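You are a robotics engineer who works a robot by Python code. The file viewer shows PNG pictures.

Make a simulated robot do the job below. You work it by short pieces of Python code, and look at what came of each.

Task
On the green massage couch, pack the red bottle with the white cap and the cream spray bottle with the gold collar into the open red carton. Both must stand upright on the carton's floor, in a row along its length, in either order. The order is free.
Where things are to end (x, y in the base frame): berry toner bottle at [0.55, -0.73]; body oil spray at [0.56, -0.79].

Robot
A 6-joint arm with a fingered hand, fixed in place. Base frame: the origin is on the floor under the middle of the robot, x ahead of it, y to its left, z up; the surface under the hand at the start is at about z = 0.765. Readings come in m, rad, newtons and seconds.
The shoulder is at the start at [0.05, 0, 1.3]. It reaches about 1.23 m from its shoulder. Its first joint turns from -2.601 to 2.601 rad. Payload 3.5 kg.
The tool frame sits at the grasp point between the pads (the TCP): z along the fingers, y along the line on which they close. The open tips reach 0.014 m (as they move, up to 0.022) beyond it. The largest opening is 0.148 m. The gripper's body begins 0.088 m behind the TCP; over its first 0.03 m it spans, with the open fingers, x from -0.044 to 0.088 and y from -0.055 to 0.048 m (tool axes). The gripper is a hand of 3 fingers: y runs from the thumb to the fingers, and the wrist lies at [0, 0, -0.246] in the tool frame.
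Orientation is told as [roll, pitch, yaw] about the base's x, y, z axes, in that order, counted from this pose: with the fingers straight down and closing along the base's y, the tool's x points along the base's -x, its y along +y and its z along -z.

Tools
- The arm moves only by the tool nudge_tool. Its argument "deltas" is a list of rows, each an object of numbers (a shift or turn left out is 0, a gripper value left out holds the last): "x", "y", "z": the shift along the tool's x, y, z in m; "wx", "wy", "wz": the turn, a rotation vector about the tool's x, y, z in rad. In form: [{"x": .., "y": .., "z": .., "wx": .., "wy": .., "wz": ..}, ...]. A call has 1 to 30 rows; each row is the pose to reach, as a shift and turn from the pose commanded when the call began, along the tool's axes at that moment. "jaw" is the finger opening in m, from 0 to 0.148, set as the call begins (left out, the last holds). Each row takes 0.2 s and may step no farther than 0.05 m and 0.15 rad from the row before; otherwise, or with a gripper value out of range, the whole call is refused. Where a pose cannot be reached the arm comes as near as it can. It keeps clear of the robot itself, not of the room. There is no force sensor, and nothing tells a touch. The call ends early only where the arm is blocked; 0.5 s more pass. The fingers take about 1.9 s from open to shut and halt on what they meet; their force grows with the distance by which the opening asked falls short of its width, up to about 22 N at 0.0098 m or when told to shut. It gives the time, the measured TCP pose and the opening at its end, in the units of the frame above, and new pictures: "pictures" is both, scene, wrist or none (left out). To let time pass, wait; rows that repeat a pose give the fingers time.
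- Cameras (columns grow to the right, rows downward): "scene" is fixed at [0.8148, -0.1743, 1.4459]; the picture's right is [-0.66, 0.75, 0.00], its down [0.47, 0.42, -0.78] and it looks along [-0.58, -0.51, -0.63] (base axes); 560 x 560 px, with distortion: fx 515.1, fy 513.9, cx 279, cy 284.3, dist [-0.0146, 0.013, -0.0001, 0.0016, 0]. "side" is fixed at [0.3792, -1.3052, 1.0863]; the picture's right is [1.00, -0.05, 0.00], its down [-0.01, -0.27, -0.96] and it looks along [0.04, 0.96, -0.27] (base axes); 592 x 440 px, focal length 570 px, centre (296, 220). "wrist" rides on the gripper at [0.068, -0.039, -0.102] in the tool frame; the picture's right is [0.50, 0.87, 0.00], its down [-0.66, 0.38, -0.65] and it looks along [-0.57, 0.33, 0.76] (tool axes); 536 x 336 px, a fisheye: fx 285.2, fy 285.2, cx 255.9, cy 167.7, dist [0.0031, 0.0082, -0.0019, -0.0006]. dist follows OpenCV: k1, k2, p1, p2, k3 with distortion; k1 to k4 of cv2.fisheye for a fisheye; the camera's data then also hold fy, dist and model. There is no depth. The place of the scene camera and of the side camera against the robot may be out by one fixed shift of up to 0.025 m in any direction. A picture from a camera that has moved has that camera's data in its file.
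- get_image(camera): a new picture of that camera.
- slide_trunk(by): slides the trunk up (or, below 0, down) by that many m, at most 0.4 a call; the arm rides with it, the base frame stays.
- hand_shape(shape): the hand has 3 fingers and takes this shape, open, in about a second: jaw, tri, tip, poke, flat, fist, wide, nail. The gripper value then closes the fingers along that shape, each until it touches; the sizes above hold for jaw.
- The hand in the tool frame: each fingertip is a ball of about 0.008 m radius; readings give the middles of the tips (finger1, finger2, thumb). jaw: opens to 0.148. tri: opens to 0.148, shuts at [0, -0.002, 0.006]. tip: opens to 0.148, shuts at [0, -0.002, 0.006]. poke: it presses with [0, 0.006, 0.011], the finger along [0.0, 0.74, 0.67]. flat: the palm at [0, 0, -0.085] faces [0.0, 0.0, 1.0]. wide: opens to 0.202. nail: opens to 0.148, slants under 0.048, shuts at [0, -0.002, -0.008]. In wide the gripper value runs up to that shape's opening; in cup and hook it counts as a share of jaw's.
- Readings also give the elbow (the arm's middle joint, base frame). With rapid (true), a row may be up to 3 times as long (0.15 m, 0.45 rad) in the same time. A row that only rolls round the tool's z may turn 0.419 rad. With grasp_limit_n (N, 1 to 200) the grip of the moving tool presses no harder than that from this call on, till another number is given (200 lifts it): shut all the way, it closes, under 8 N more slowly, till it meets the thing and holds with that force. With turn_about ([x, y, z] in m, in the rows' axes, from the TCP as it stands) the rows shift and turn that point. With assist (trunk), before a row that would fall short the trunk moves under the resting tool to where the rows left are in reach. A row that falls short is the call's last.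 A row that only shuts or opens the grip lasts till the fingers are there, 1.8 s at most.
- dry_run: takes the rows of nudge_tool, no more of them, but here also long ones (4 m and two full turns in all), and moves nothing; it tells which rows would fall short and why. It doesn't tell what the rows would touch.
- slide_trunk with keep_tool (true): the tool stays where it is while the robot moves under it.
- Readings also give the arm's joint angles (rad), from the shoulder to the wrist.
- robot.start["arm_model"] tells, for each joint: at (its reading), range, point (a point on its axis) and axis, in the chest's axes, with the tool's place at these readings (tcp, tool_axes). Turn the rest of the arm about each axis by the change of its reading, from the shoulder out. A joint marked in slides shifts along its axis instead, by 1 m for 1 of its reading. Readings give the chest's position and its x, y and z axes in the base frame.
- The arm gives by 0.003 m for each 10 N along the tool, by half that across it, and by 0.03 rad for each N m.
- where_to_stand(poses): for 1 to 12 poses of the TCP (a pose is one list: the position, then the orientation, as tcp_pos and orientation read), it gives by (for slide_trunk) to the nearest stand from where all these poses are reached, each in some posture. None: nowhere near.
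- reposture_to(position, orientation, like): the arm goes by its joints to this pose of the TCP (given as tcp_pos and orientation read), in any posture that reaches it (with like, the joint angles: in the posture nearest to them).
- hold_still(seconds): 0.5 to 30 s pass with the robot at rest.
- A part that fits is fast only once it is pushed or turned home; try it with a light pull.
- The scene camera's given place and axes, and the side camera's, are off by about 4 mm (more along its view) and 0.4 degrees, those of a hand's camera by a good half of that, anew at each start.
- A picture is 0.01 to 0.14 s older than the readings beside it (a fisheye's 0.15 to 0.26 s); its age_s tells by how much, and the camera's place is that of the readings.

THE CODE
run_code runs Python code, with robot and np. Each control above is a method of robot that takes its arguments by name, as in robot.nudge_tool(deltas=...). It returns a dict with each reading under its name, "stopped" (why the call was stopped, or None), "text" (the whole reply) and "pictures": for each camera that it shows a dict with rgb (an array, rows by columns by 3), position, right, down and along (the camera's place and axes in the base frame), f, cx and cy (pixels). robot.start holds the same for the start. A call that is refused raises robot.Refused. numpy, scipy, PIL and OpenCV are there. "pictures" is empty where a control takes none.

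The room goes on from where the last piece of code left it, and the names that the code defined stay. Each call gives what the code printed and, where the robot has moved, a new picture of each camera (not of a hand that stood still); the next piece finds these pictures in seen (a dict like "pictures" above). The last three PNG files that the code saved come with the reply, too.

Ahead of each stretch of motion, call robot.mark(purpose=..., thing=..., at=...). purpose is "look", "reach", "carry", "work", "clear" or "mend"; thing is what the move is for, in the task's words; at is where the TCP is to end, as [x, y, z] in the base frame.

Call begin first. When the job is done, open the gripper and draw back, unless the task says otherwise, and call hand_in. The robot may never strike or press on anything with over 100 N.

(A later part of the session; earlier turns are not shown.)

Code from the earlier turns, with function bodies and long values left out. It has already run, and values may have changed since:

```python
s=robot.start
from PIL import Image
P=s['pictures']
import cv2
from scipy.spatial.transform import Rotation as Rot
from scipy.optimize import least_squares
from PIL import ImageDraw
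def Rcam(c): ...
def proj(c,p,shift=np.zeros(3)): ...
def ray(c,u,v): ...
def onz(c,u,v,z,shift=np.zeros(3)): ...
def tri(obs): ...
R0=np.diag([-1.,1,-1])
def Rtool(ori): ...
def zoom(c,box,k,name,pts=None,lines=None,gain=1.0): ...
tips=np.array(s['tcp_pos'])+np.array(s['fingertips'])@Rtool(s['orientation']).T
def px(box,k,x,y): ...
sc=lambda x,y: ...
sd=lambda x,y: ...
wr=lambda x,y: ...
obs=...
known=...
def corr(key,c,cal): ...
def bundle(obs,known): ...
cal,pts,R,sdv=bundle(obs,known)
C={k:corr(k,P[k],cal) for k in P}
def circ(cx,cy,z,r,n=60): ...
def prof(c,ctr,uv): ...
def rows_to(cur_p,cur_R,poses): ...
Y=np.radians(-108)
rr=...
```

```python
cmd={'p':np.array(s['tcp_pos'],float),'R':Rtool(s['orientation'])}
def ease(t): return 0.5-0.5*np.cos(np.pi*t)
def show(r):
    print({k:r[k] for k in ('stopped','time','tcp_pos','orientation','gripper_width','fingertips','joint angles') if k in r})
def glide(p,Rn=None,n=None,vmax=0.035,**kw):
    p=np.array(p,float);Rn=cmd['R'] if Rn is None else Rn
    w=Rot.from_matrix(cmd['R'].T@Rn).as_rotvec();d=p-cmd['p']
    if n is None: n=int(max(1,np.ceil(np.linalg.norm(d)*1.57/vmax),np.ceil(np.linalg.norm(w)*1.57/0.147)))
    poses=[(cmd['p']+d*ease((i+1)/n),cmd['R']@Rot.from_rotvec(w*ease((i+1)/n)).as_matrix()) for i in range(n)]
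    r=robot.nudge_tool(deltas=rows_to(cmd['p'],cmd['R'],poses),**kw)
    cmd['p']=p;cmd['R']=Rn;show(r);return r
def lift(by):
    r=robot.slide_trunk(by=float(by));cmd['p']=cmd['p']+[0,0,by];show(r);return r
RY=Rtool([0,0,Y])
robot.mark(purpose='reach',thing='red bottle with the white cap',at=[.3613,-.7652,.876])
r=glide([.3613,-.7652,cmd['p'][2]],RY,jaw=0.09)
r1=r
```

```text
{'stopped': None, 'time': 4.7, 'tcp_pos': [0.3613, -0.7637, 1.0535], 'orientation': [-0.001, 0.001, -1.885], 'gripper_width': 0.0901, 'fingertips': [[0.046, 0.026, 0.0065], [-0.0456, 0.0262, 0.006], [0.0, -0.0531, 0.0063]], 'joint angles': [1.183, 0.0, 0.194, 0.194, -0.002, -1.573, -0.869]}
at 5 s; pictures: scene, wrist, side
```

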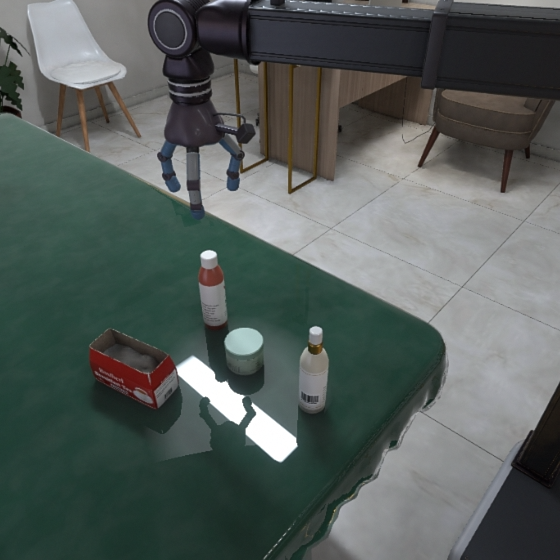

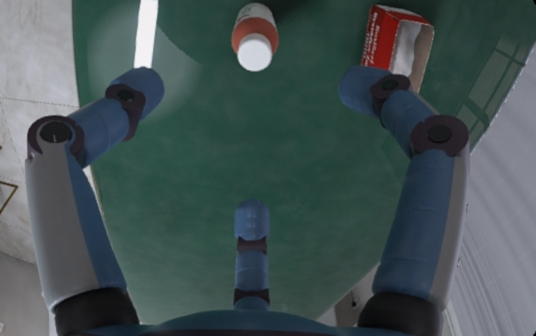

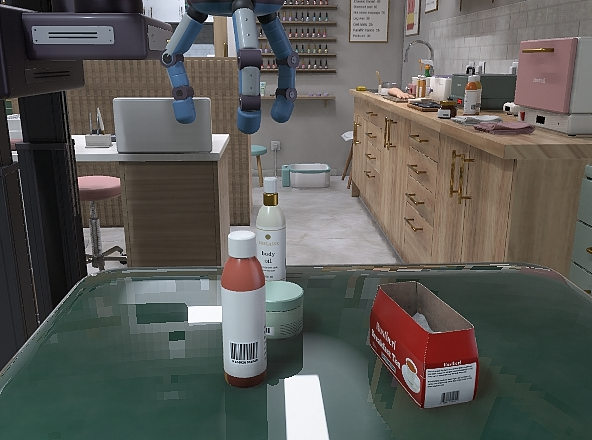

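```python
P1=dict(seen)
print({k:v for k,v in P1['wrist'].items() if k!='rgb'})
C1={k:corr(k,P1[k],cal) for k in P1}
def tipsof(r): return np.array(r['tcp_pos'])+np.array(r['fingertips'])@Rtool(r['orientation']).T
tips1=tipsof(r1)
rim=lambda:np.array([pts[n] for n in 'ABCDA'])
L=[proj(C1['wrist'],circ(*pts['red'],.0138)),proj(C1['wrist'],circ(*pts['red'][:2],.877,.023)),proj(C1['wrist'],rim())]
zoom(C1['wrist'],(215,0,455,120),6,'a.png',lines=L,pts=proj(C1['wrist'],tips1),gain=1.3)
zoom(C1['scene'],(140,110,270,230),8,'b.png',proj(C1['scene'],tips1))
zoom(C1['side'],(160,40,310,150),7,'c.png',proj(C1['side'],tips1))
```

```text
{'position': array([ 0.3461, -0.6881,  1.1555]), 'right': array([ 0.9785,  0.2063, -0.0025]), 'down': array([ 0.1578, -0.7402,  0.6535]), 'along': array([ 0.133 , -0.6399, -0.7569]), 'f': 285.2, 'cx': 255.9, 'cy': 167.7, 'fy': 285.2, 'dist': array([ 0.0031,  0.0082, -0.0019, -0.0006]), 'model': 'fisheye', 'age_s': 0.209}
at 5 s; pictures: a.png, b.png, c.png
```

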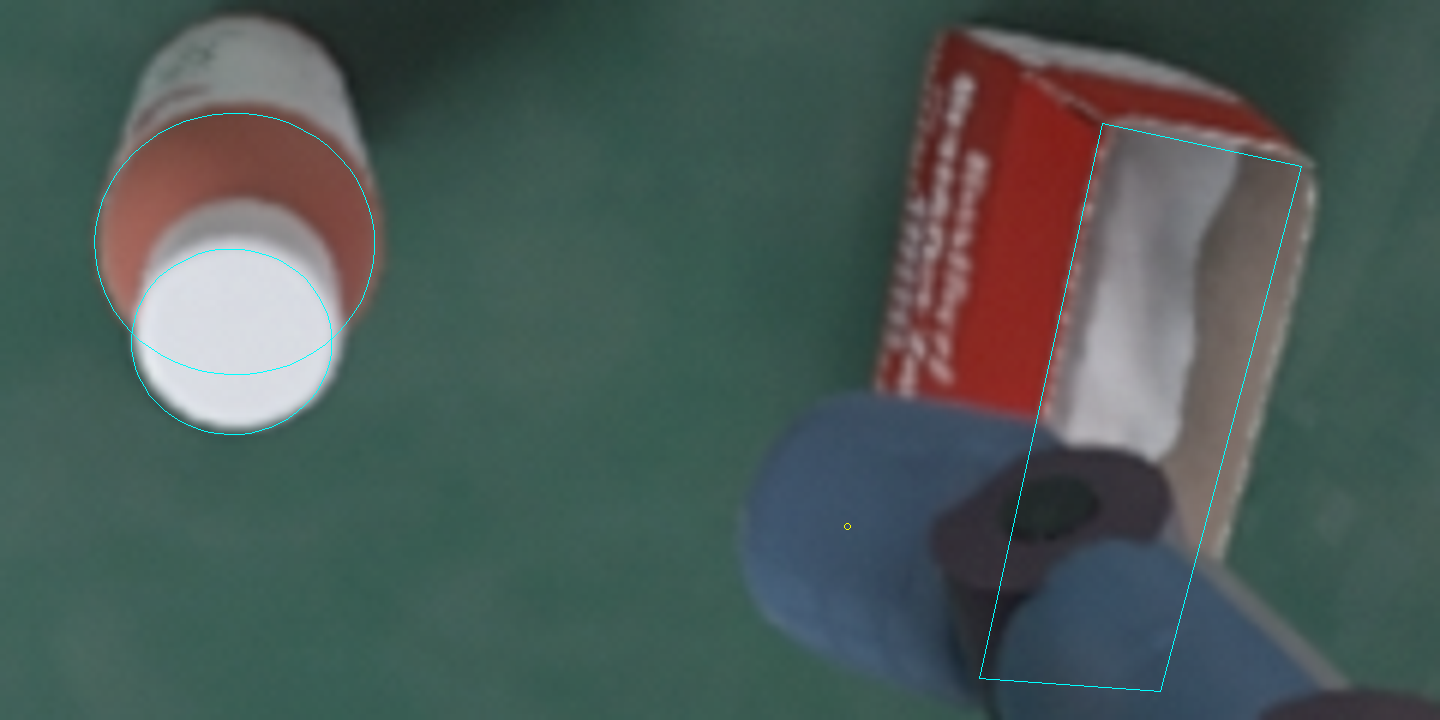

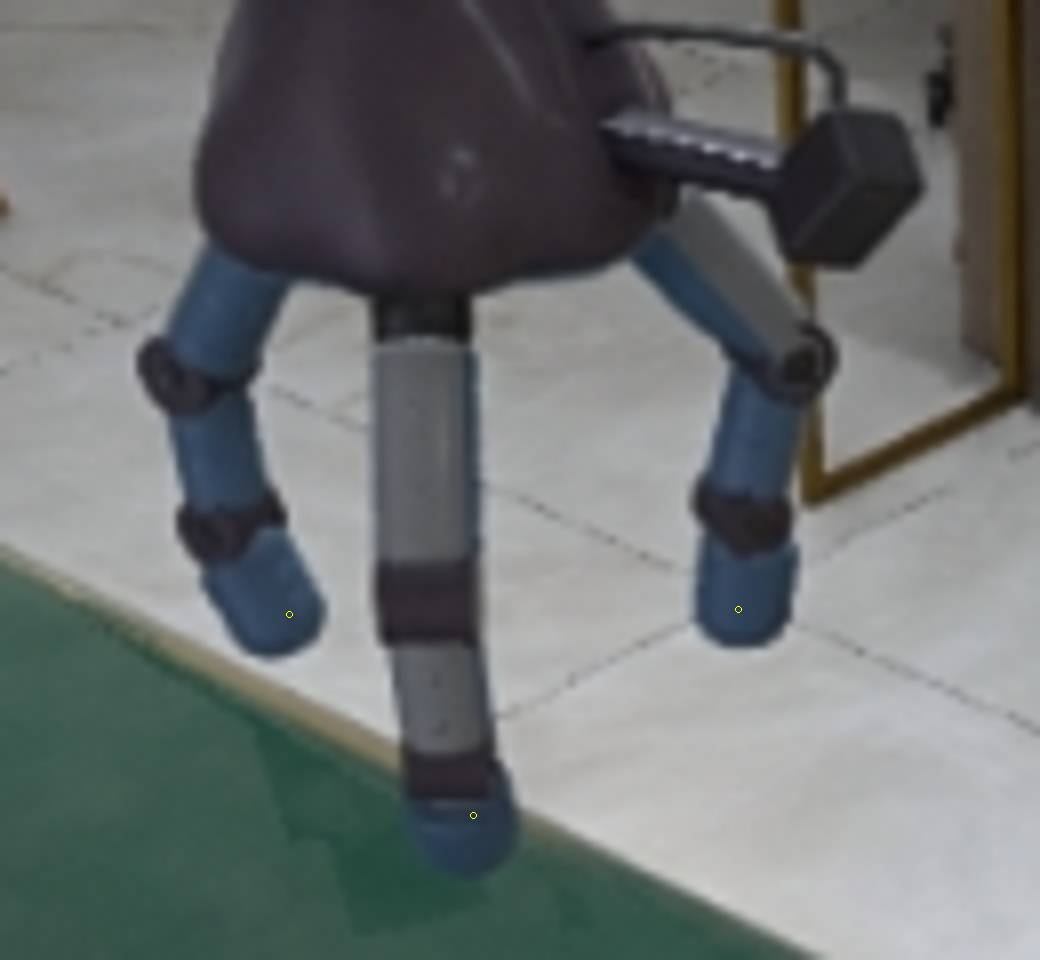

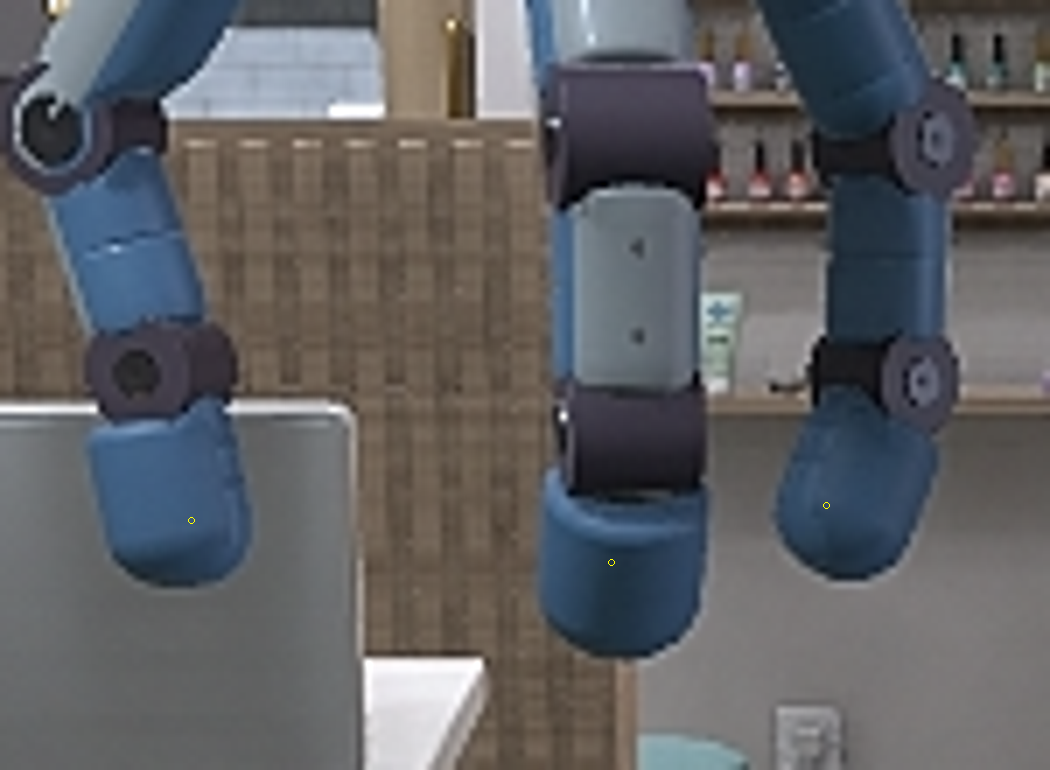

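```python
robot.mark(purpose='reach',thing='red bottle with the white cap',at=[.3613,-.7645,.874])
r2=lift(-0.1795)
```

```text
{'stopped': None, 'time': 7.2, 'tcp_pos': [0.3614, -0.7653, 0.8745], 'orientation': [-0.001, 0.001, -1.885], 'gripper_width': 0.0901, 'fingertips': [[0.046, 0.026, 0.0065], [-0.0456, 0.0262, 0.006], [0.0, -0.0531, 0.0063]], 'joint angles': [1.183, 0.0, 0.194, 0.194, -0.002, -1.573, -0.869]}
at 7 s; pictures: scene, wrist, side
```

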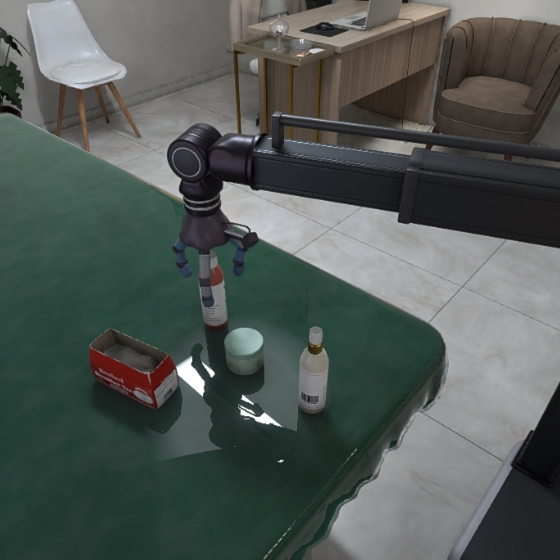

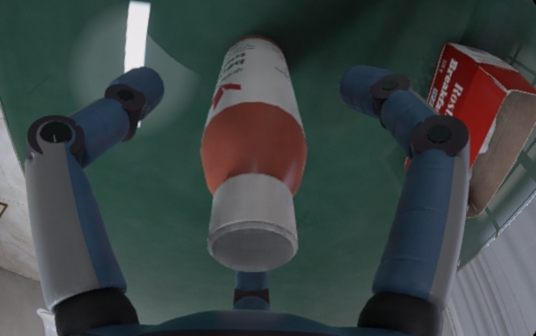

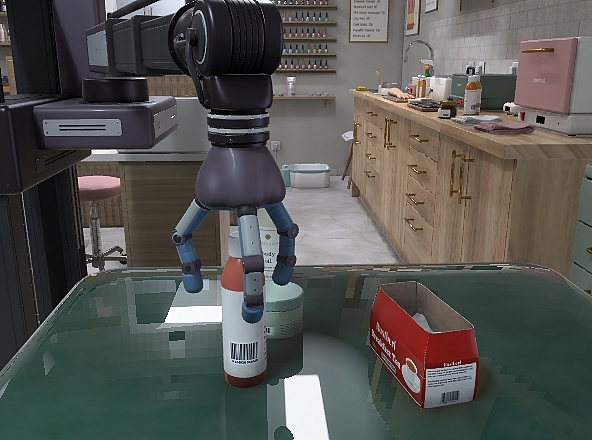

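```python
P2=dict(seen)
C2={k:corr(k,P2[k],cal) for k in P2}
tips2=tipsof(r2)
L=[proj(C2['wrist'],circ(*pts['red'],.0138)),proj(C2['wrist'],circ(*pts['red'][:2],.877,.023)),proj(C2['wrist'],circ(*pts['red'][:2],.77,.023))]
zoom(C2['wrist'],(90,20,420,300),4,'a.png',lines=L,pts=proj(C2['wrist'],tips2),gain=1.3)
zoom(C2['wrist'],(400,30,536,230),6,'b.png',lines=[proj(C2['wrist'],rim())],gain=1.3)
zoom(C2['side'],(160,190,320,400),6,'c.png',proj(C2['side'],tips2))
```

```text
at 7 s; pictures: a.png, b.png, c.png
```

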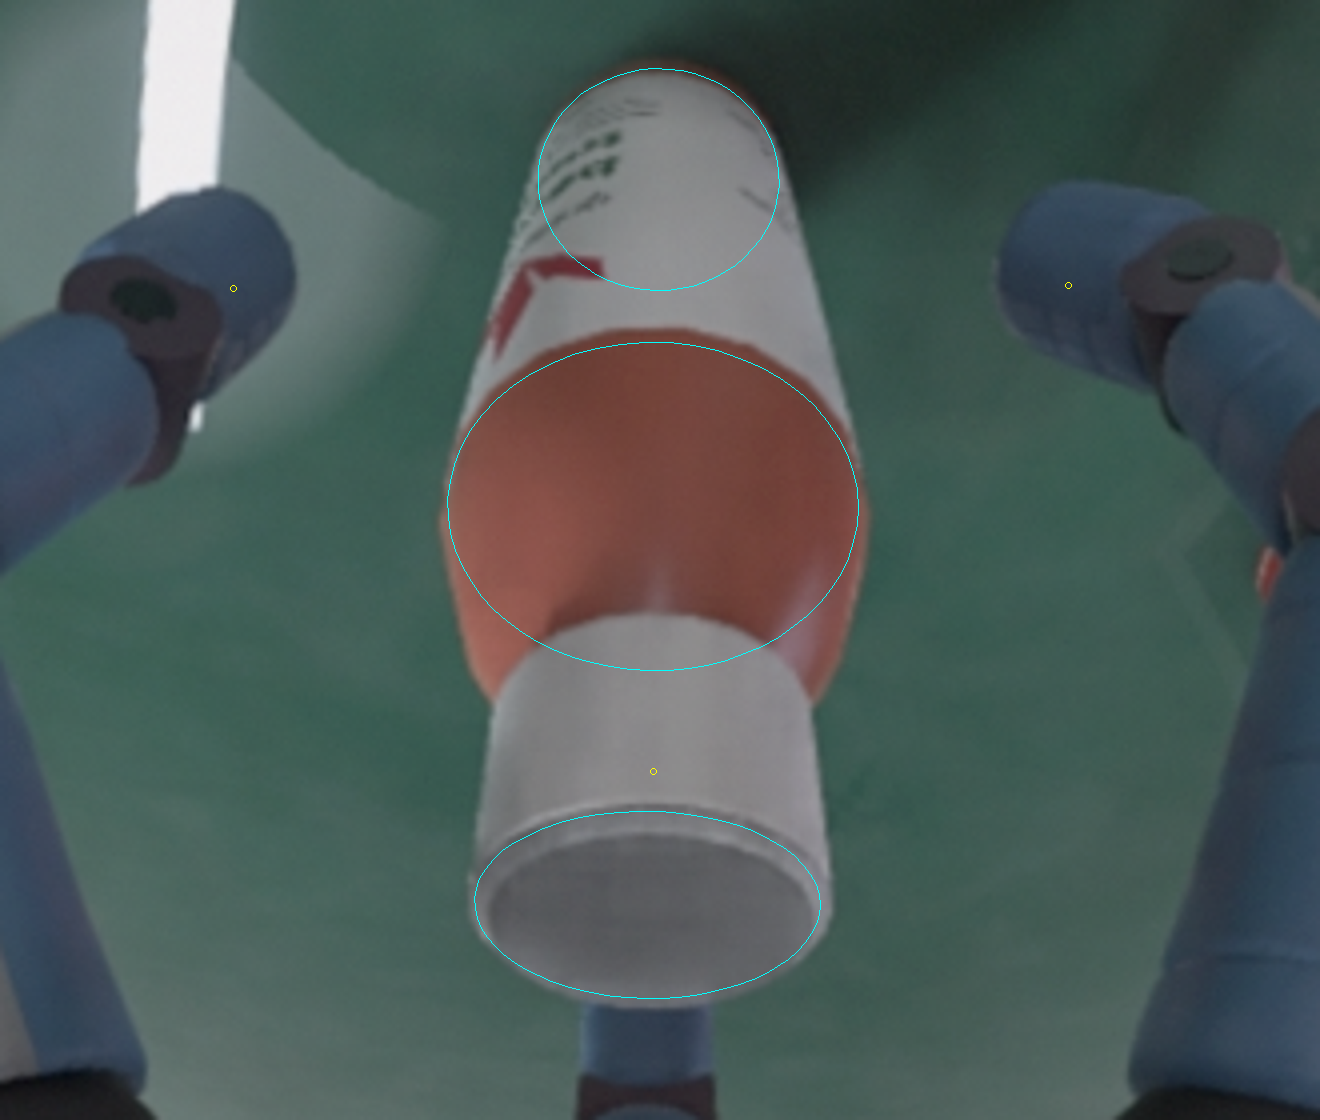

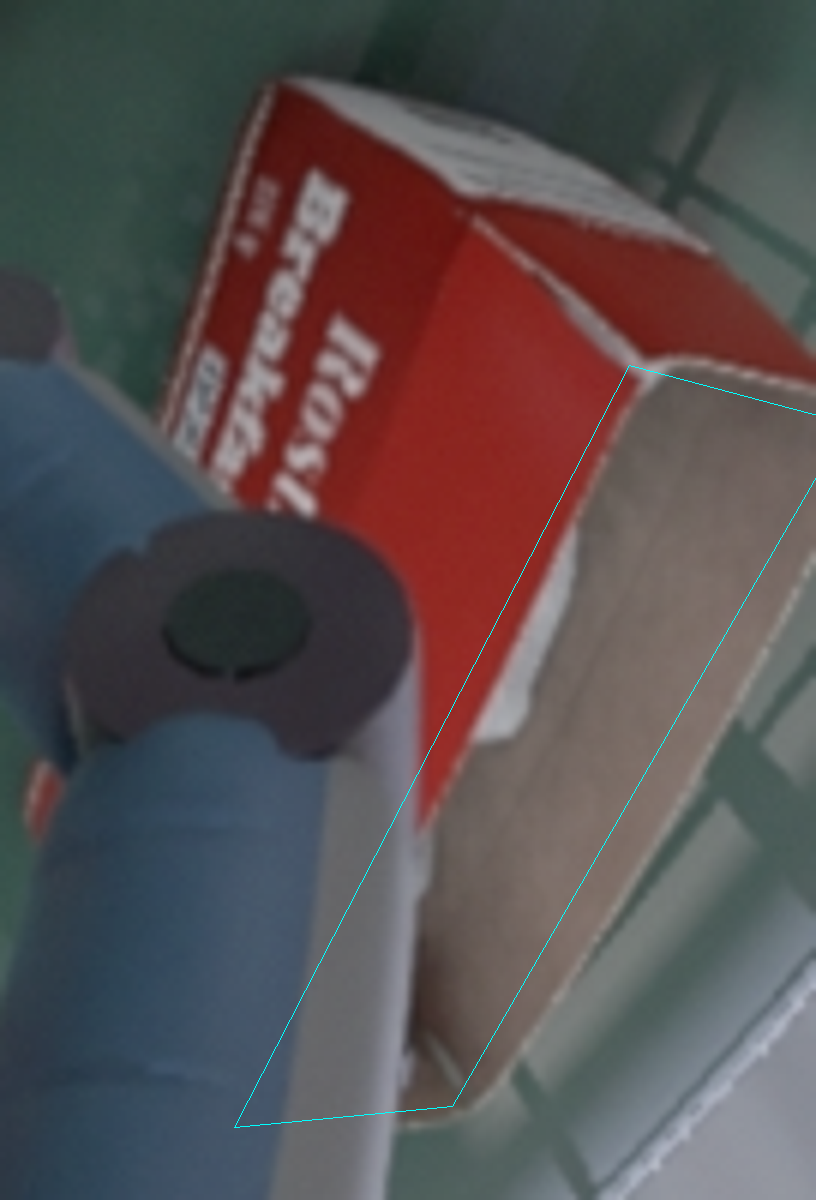

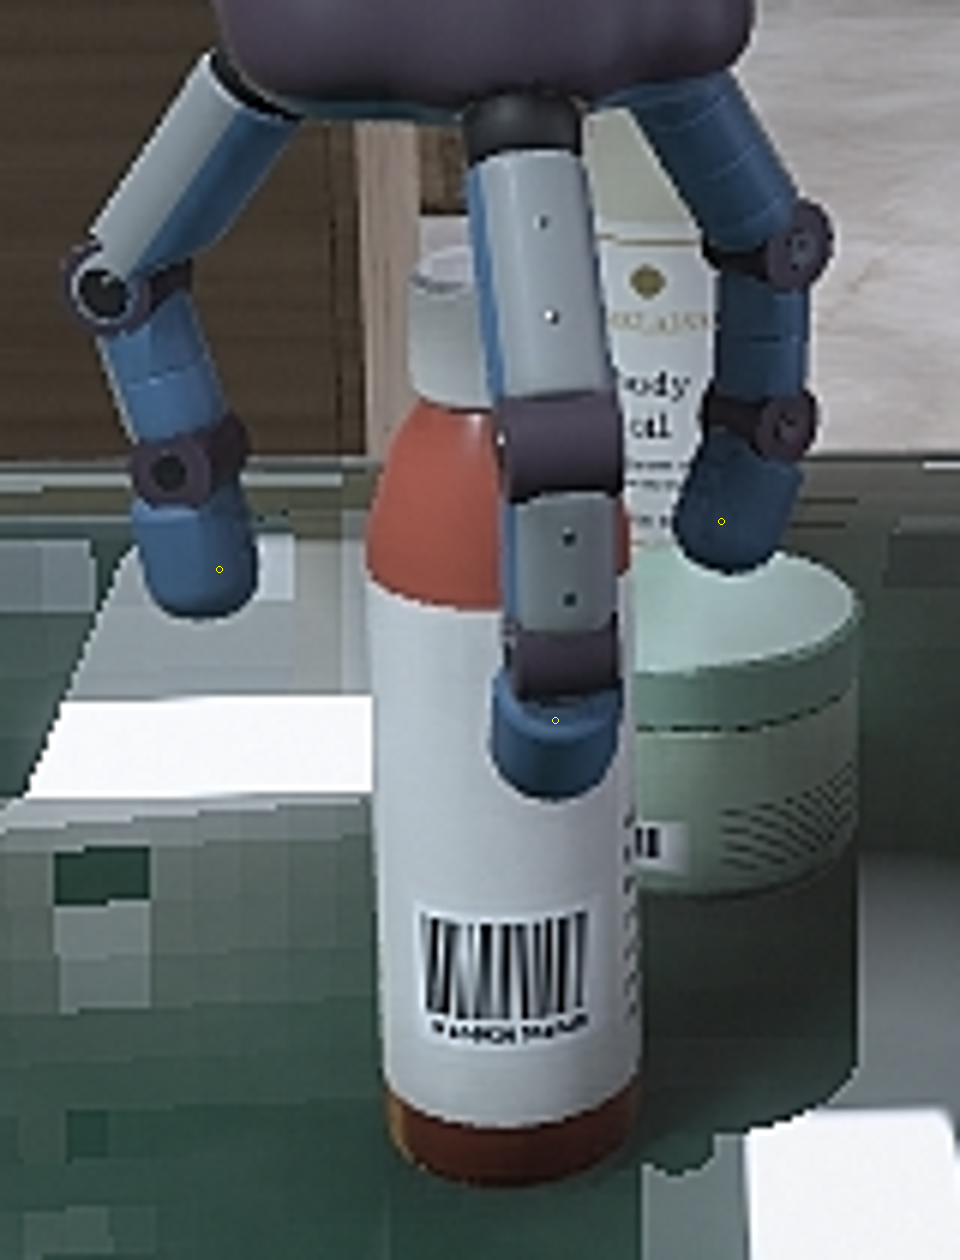

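```python
robot.mark(purpose='reach',thing='red bottle with the white cap',at=[.3614,-.7653,.8745])
r3=robot.nudge_tool(deltas=[{}],jaw=0.0,grasp_limit_n=16);show(r3)
```

```text
{'stopped': None, 'time': 9.7, 'tcp_pos': [0.3615, -0.7655, 0.8743], 'orientation': [-0.001, 0.001, -1.885], 'gripper_width': 0.0397, 'fingertips': [[0.0251, 0.0152, 0.0062], [-0.0246, 0.0133, 0.006], [0.0004, -0.0256, 0.0061]], 'joint angles': [1.183, 0.0, 0.194, 0.194, -0.002, -1.573, -0.869]}
at 10 s; pictures: scene, wrist, side
```

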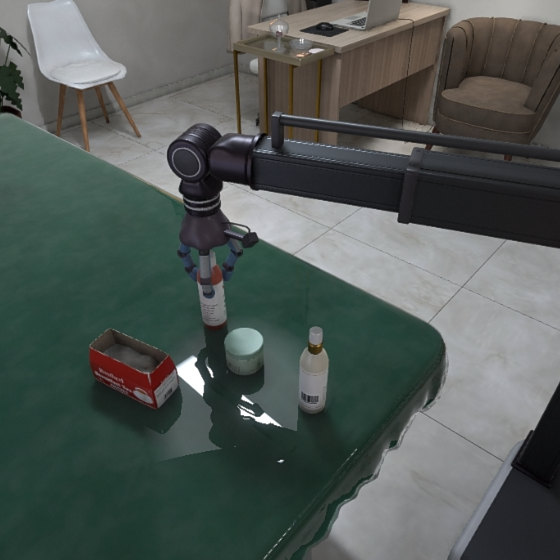

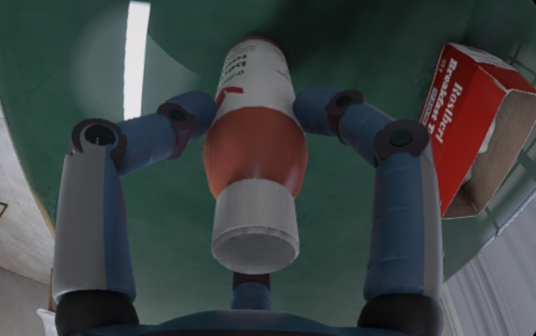

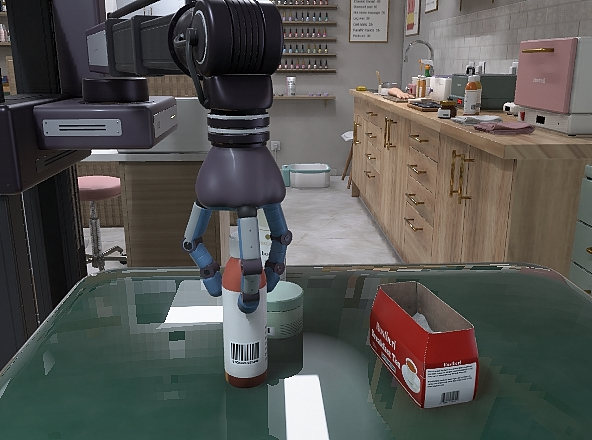

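```python
P3=dict(seen)
robot.mark(purpose='carry',thing='red bottle with the white cap',at=[.3615,-.765,.968])
r4=lift(0.094)
```

```text
{'stopped': None, 'time': 11.5, 'tcp_pos': [0.3611, -0.7649, 0.9686], 'orientation': [-0.001, 0.001, -1.885], 'gripper_width': 0.0128, 'fingertips': [[0.0137, 0.0079, 0.0049], [-0.0139, 0.0083, 0.0052], [0.0006, -0.0184, 0.0061]], 'joint angles': [1.183, 0.0, 0.194, 0.194, -0.002, -1.573, -0.869]}
at 12 s; pictures: scene, wrist, side
```

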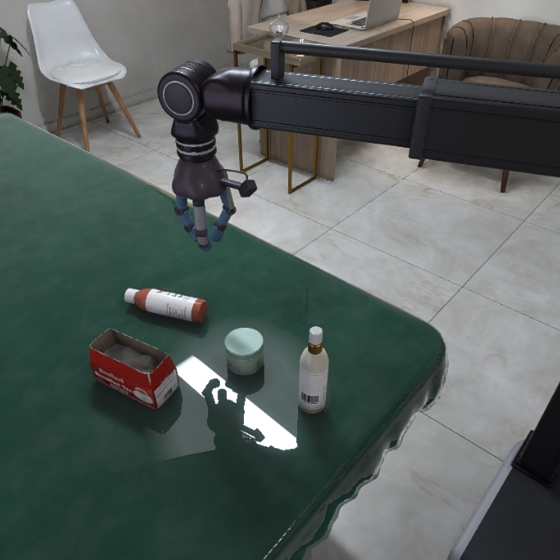

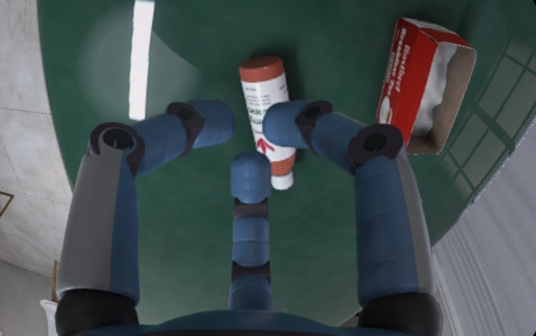

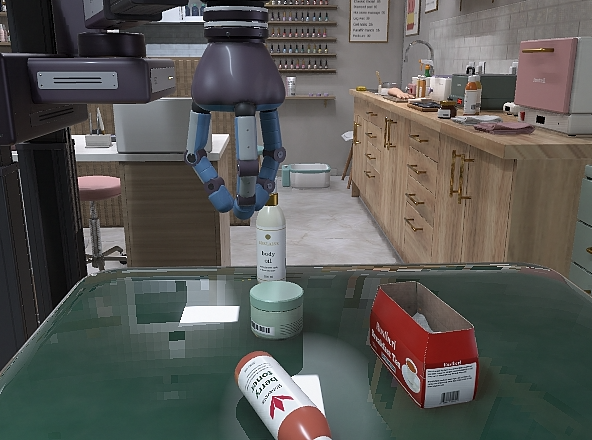

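```python
P4=dict(seen)
C3={k:corr(k,P3[k],cal) for k in P3}
tips3=tipsof(r3)
L=[proj(C3['wrist'],circ(*pts['red'],.0138)),proj(C3['wrist'],circ(*pts['red'][:2],.877,.023)),proj(C3['wrist'],circ(*pts['red'][:2],.77,.023))]
zoom(C3['wrist'],(90,20,420,300),4,'a.png',lines=L,pts=proj(C3['wrist'],tips3),gain=1.3)
zoom(C3['side'],(160,190,320,400),6,'b.png',proj(C3['side'],tips3))
g=robot.get_image(camera='wrist');print(g['text'])
zoom(g['pictures']['wrist'],(0,0,536,336),3,'c.png',gain=1.3)
```

```text
taken
at 12 s; pictures: a.png, b.png, c.png
```

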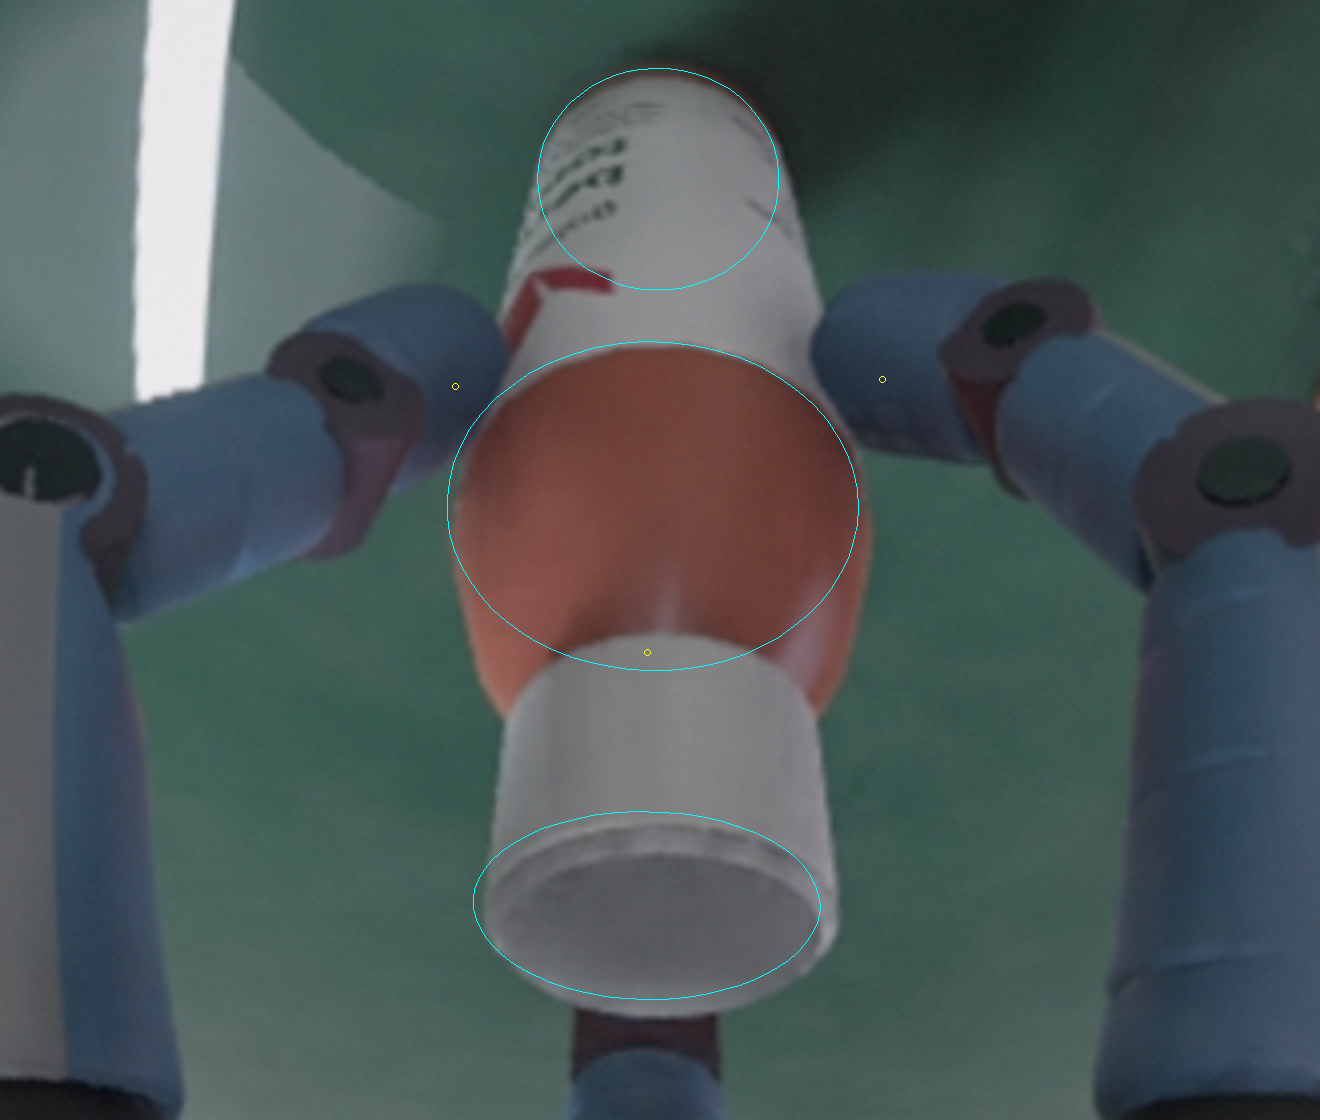

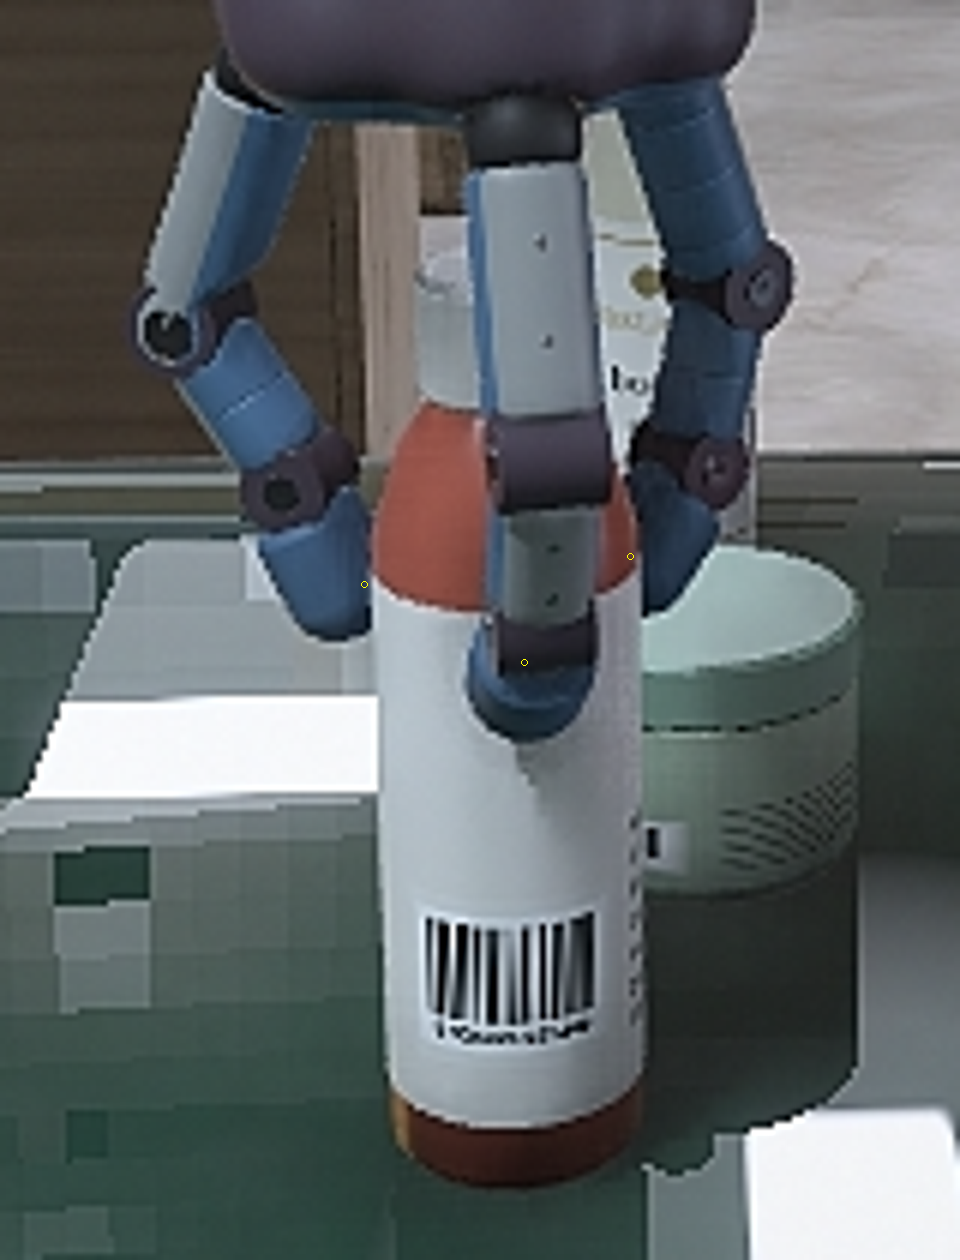

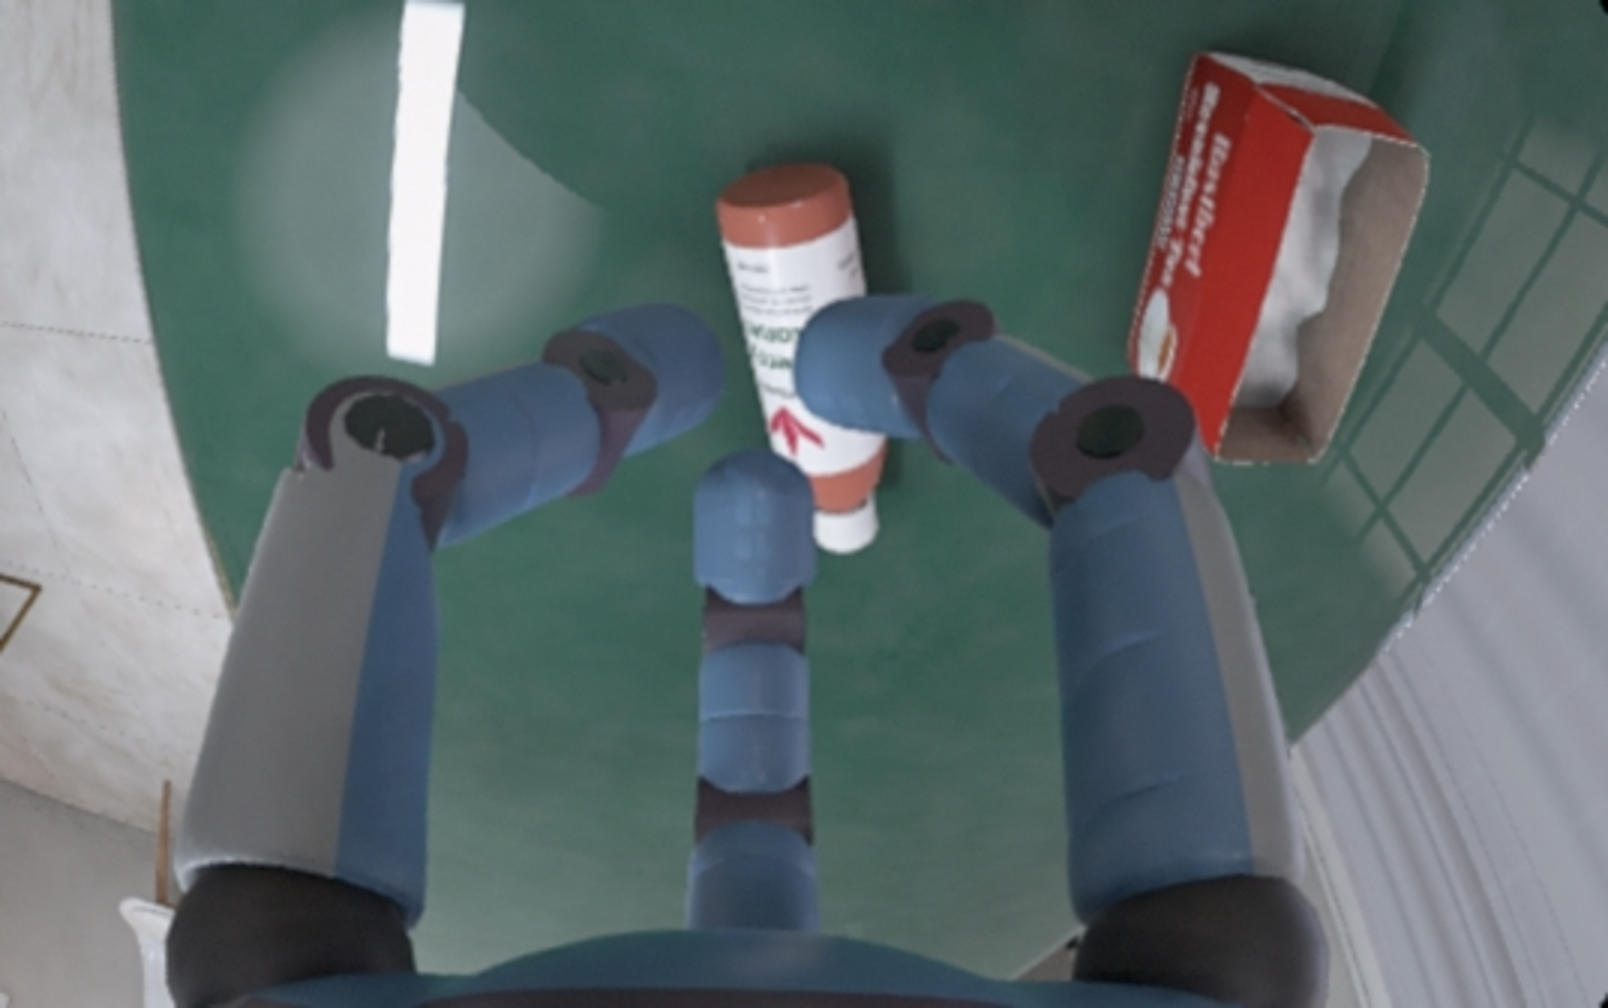

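```python
C4={k:corr(k,P4[k],cal) for k in P4}
zoom(C4['scene'],(110,270,230,340),11,'a.png',gain=1.4)
zoom(C4['side'],(220,335,350,440),9,'b.png',gain=1.3)
tips4=tipsof(r4)
zoom(C4['wrist'],(190,40,330,210),7,'c.png',pts=proj(C4['wrist'],tips4),gain=1.3)
print(np.abs(g['pictures']['wrist']['rgb'].astype(int)-P4['wrist']['rgb']).mean())
```

```text
5.660440357735133
at 12 s; pictures: a.png, b.png, c.png
```

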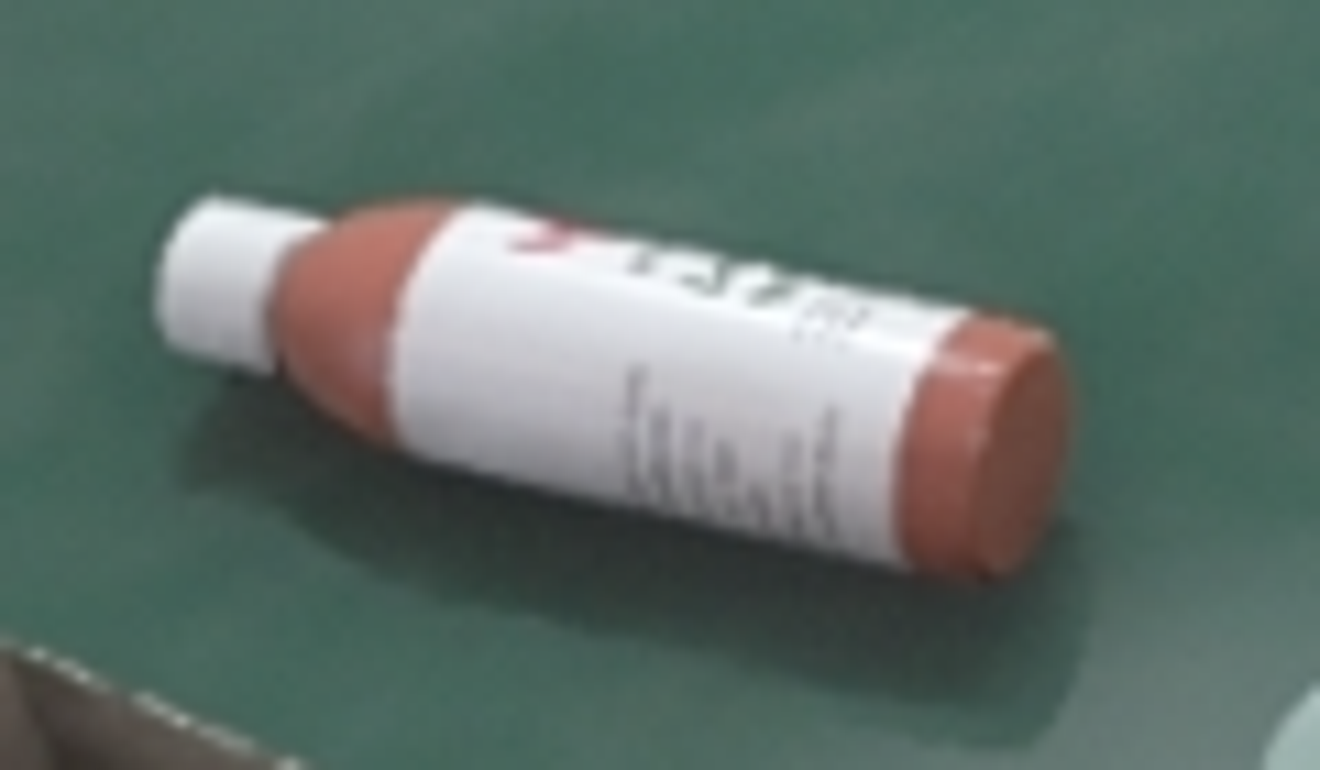

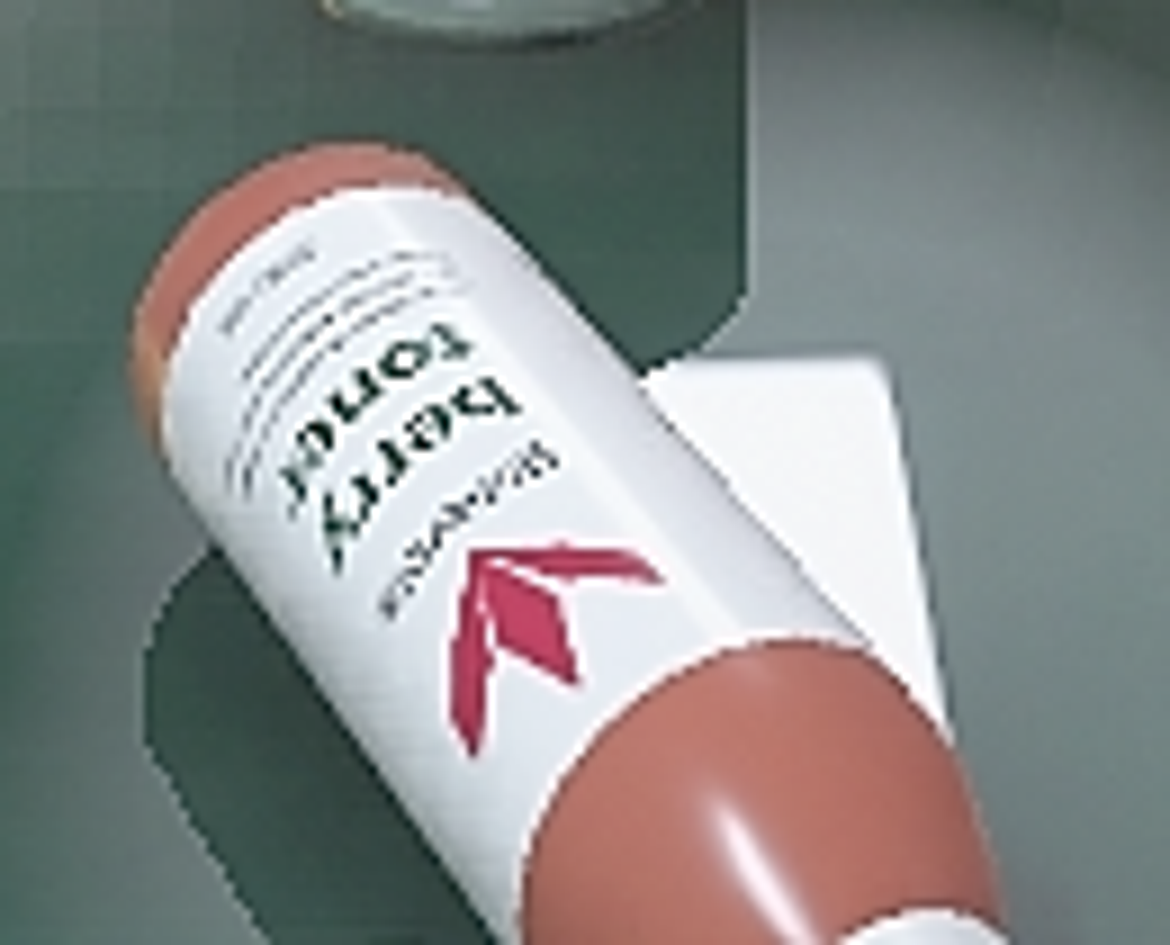

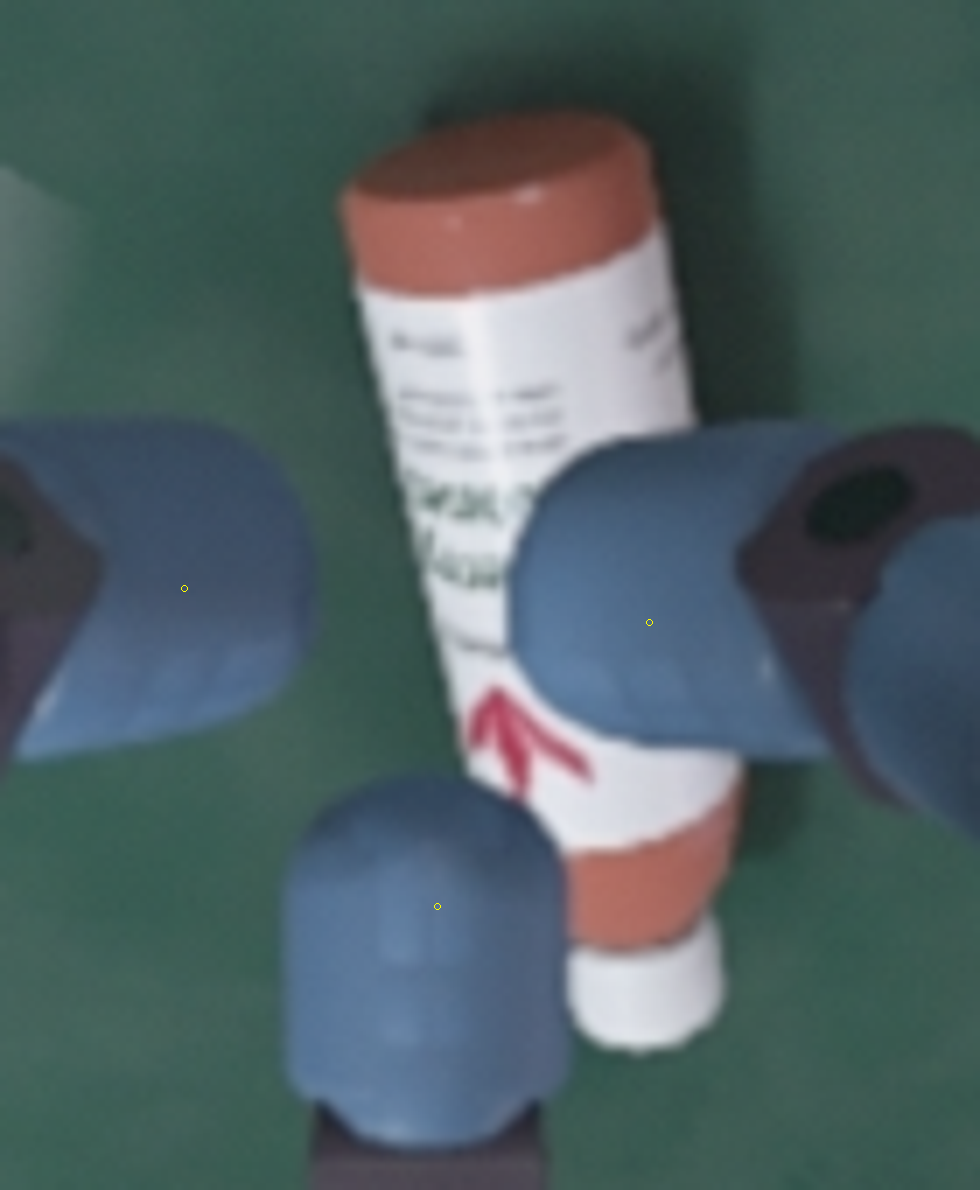

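```python
def ring(ctr,ax,r,n=48):
    ax=np.array(ax,float);ax/=np.linalg.norm(ax)
    u=np.cross(ax,[0,0,1.]) if abs(ax[2])<.9 else np.cross(ax,[1.,0,0]);u/=np.linalg.norm(u);v=np.cross(ax,u)
    a=np.linspace(0,2*np.pi,n);return np.array(ctr)+r*(np.outer(np.cos(a),u)+np.outer(np.sin(a),v))
s4=lambda x,y:px((110,270),11,x,y); w4=lambda x,y:px((190,40),7,x,y)
b,e=tri([(C4['scene']['position'],ray(C4['scene'],*s4(1020,455))),(C4['wrist']['position'],ray(C4['wrist'],*w4(497,155)))]);print('base',b,e)
t,e=tri([(C4['scene']['position'],ray(C4['scene'],*s4(195,277))),(C4['wrist']['position'],ray(C4['wrist'],*w4(648,995)))]);print('top',t,e)
print(np.linalg.norm(t-b),np.degrees(np.arctan2(t[1]-b[1],t[0]-b[0])))
G={k:robot.get_image(camera=k)['pictures'][k] for k in ('scene','side','wrist')}
CG={k:corr(k,G[k],cal) for k in G}
ax=(t-b)/np.linalg.norm(t-b)
rings=[ring(b+ax*h,ax,r) for h,r in((0.002,.0225),(.015,.023),(.111,.023),(.162,.014))]
zoom(CG['scene'],(110,270,230,340),11,'a.png',gain=1.4,lines=[proj(CG['scene'],q) for q in rings])
zoom(CG['side'],(220,335,350,440),9,'b.png',gain=1.3,lines=[proj(CG['side'],q) for q in rings])
zoom(CG['wrist'],(190,40,330,210),7,'c.png',pts=proj(CG['wrist'],tips4),gain=1.3,lines=[proj(CG['wrist'],q) for q in rings])
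```

```text
base [ 0.3726 -0.7867  0.7899] [0.0004907434856402093, 0.0004907434856403657]
top [ 0.4372 -0.9413  0.7888] [0.002546083243968846, 0.002546083243969142]
0.1675937491959099 -67.32189260251315
at 12 s; pictures: a.png, b.png, c.png
```

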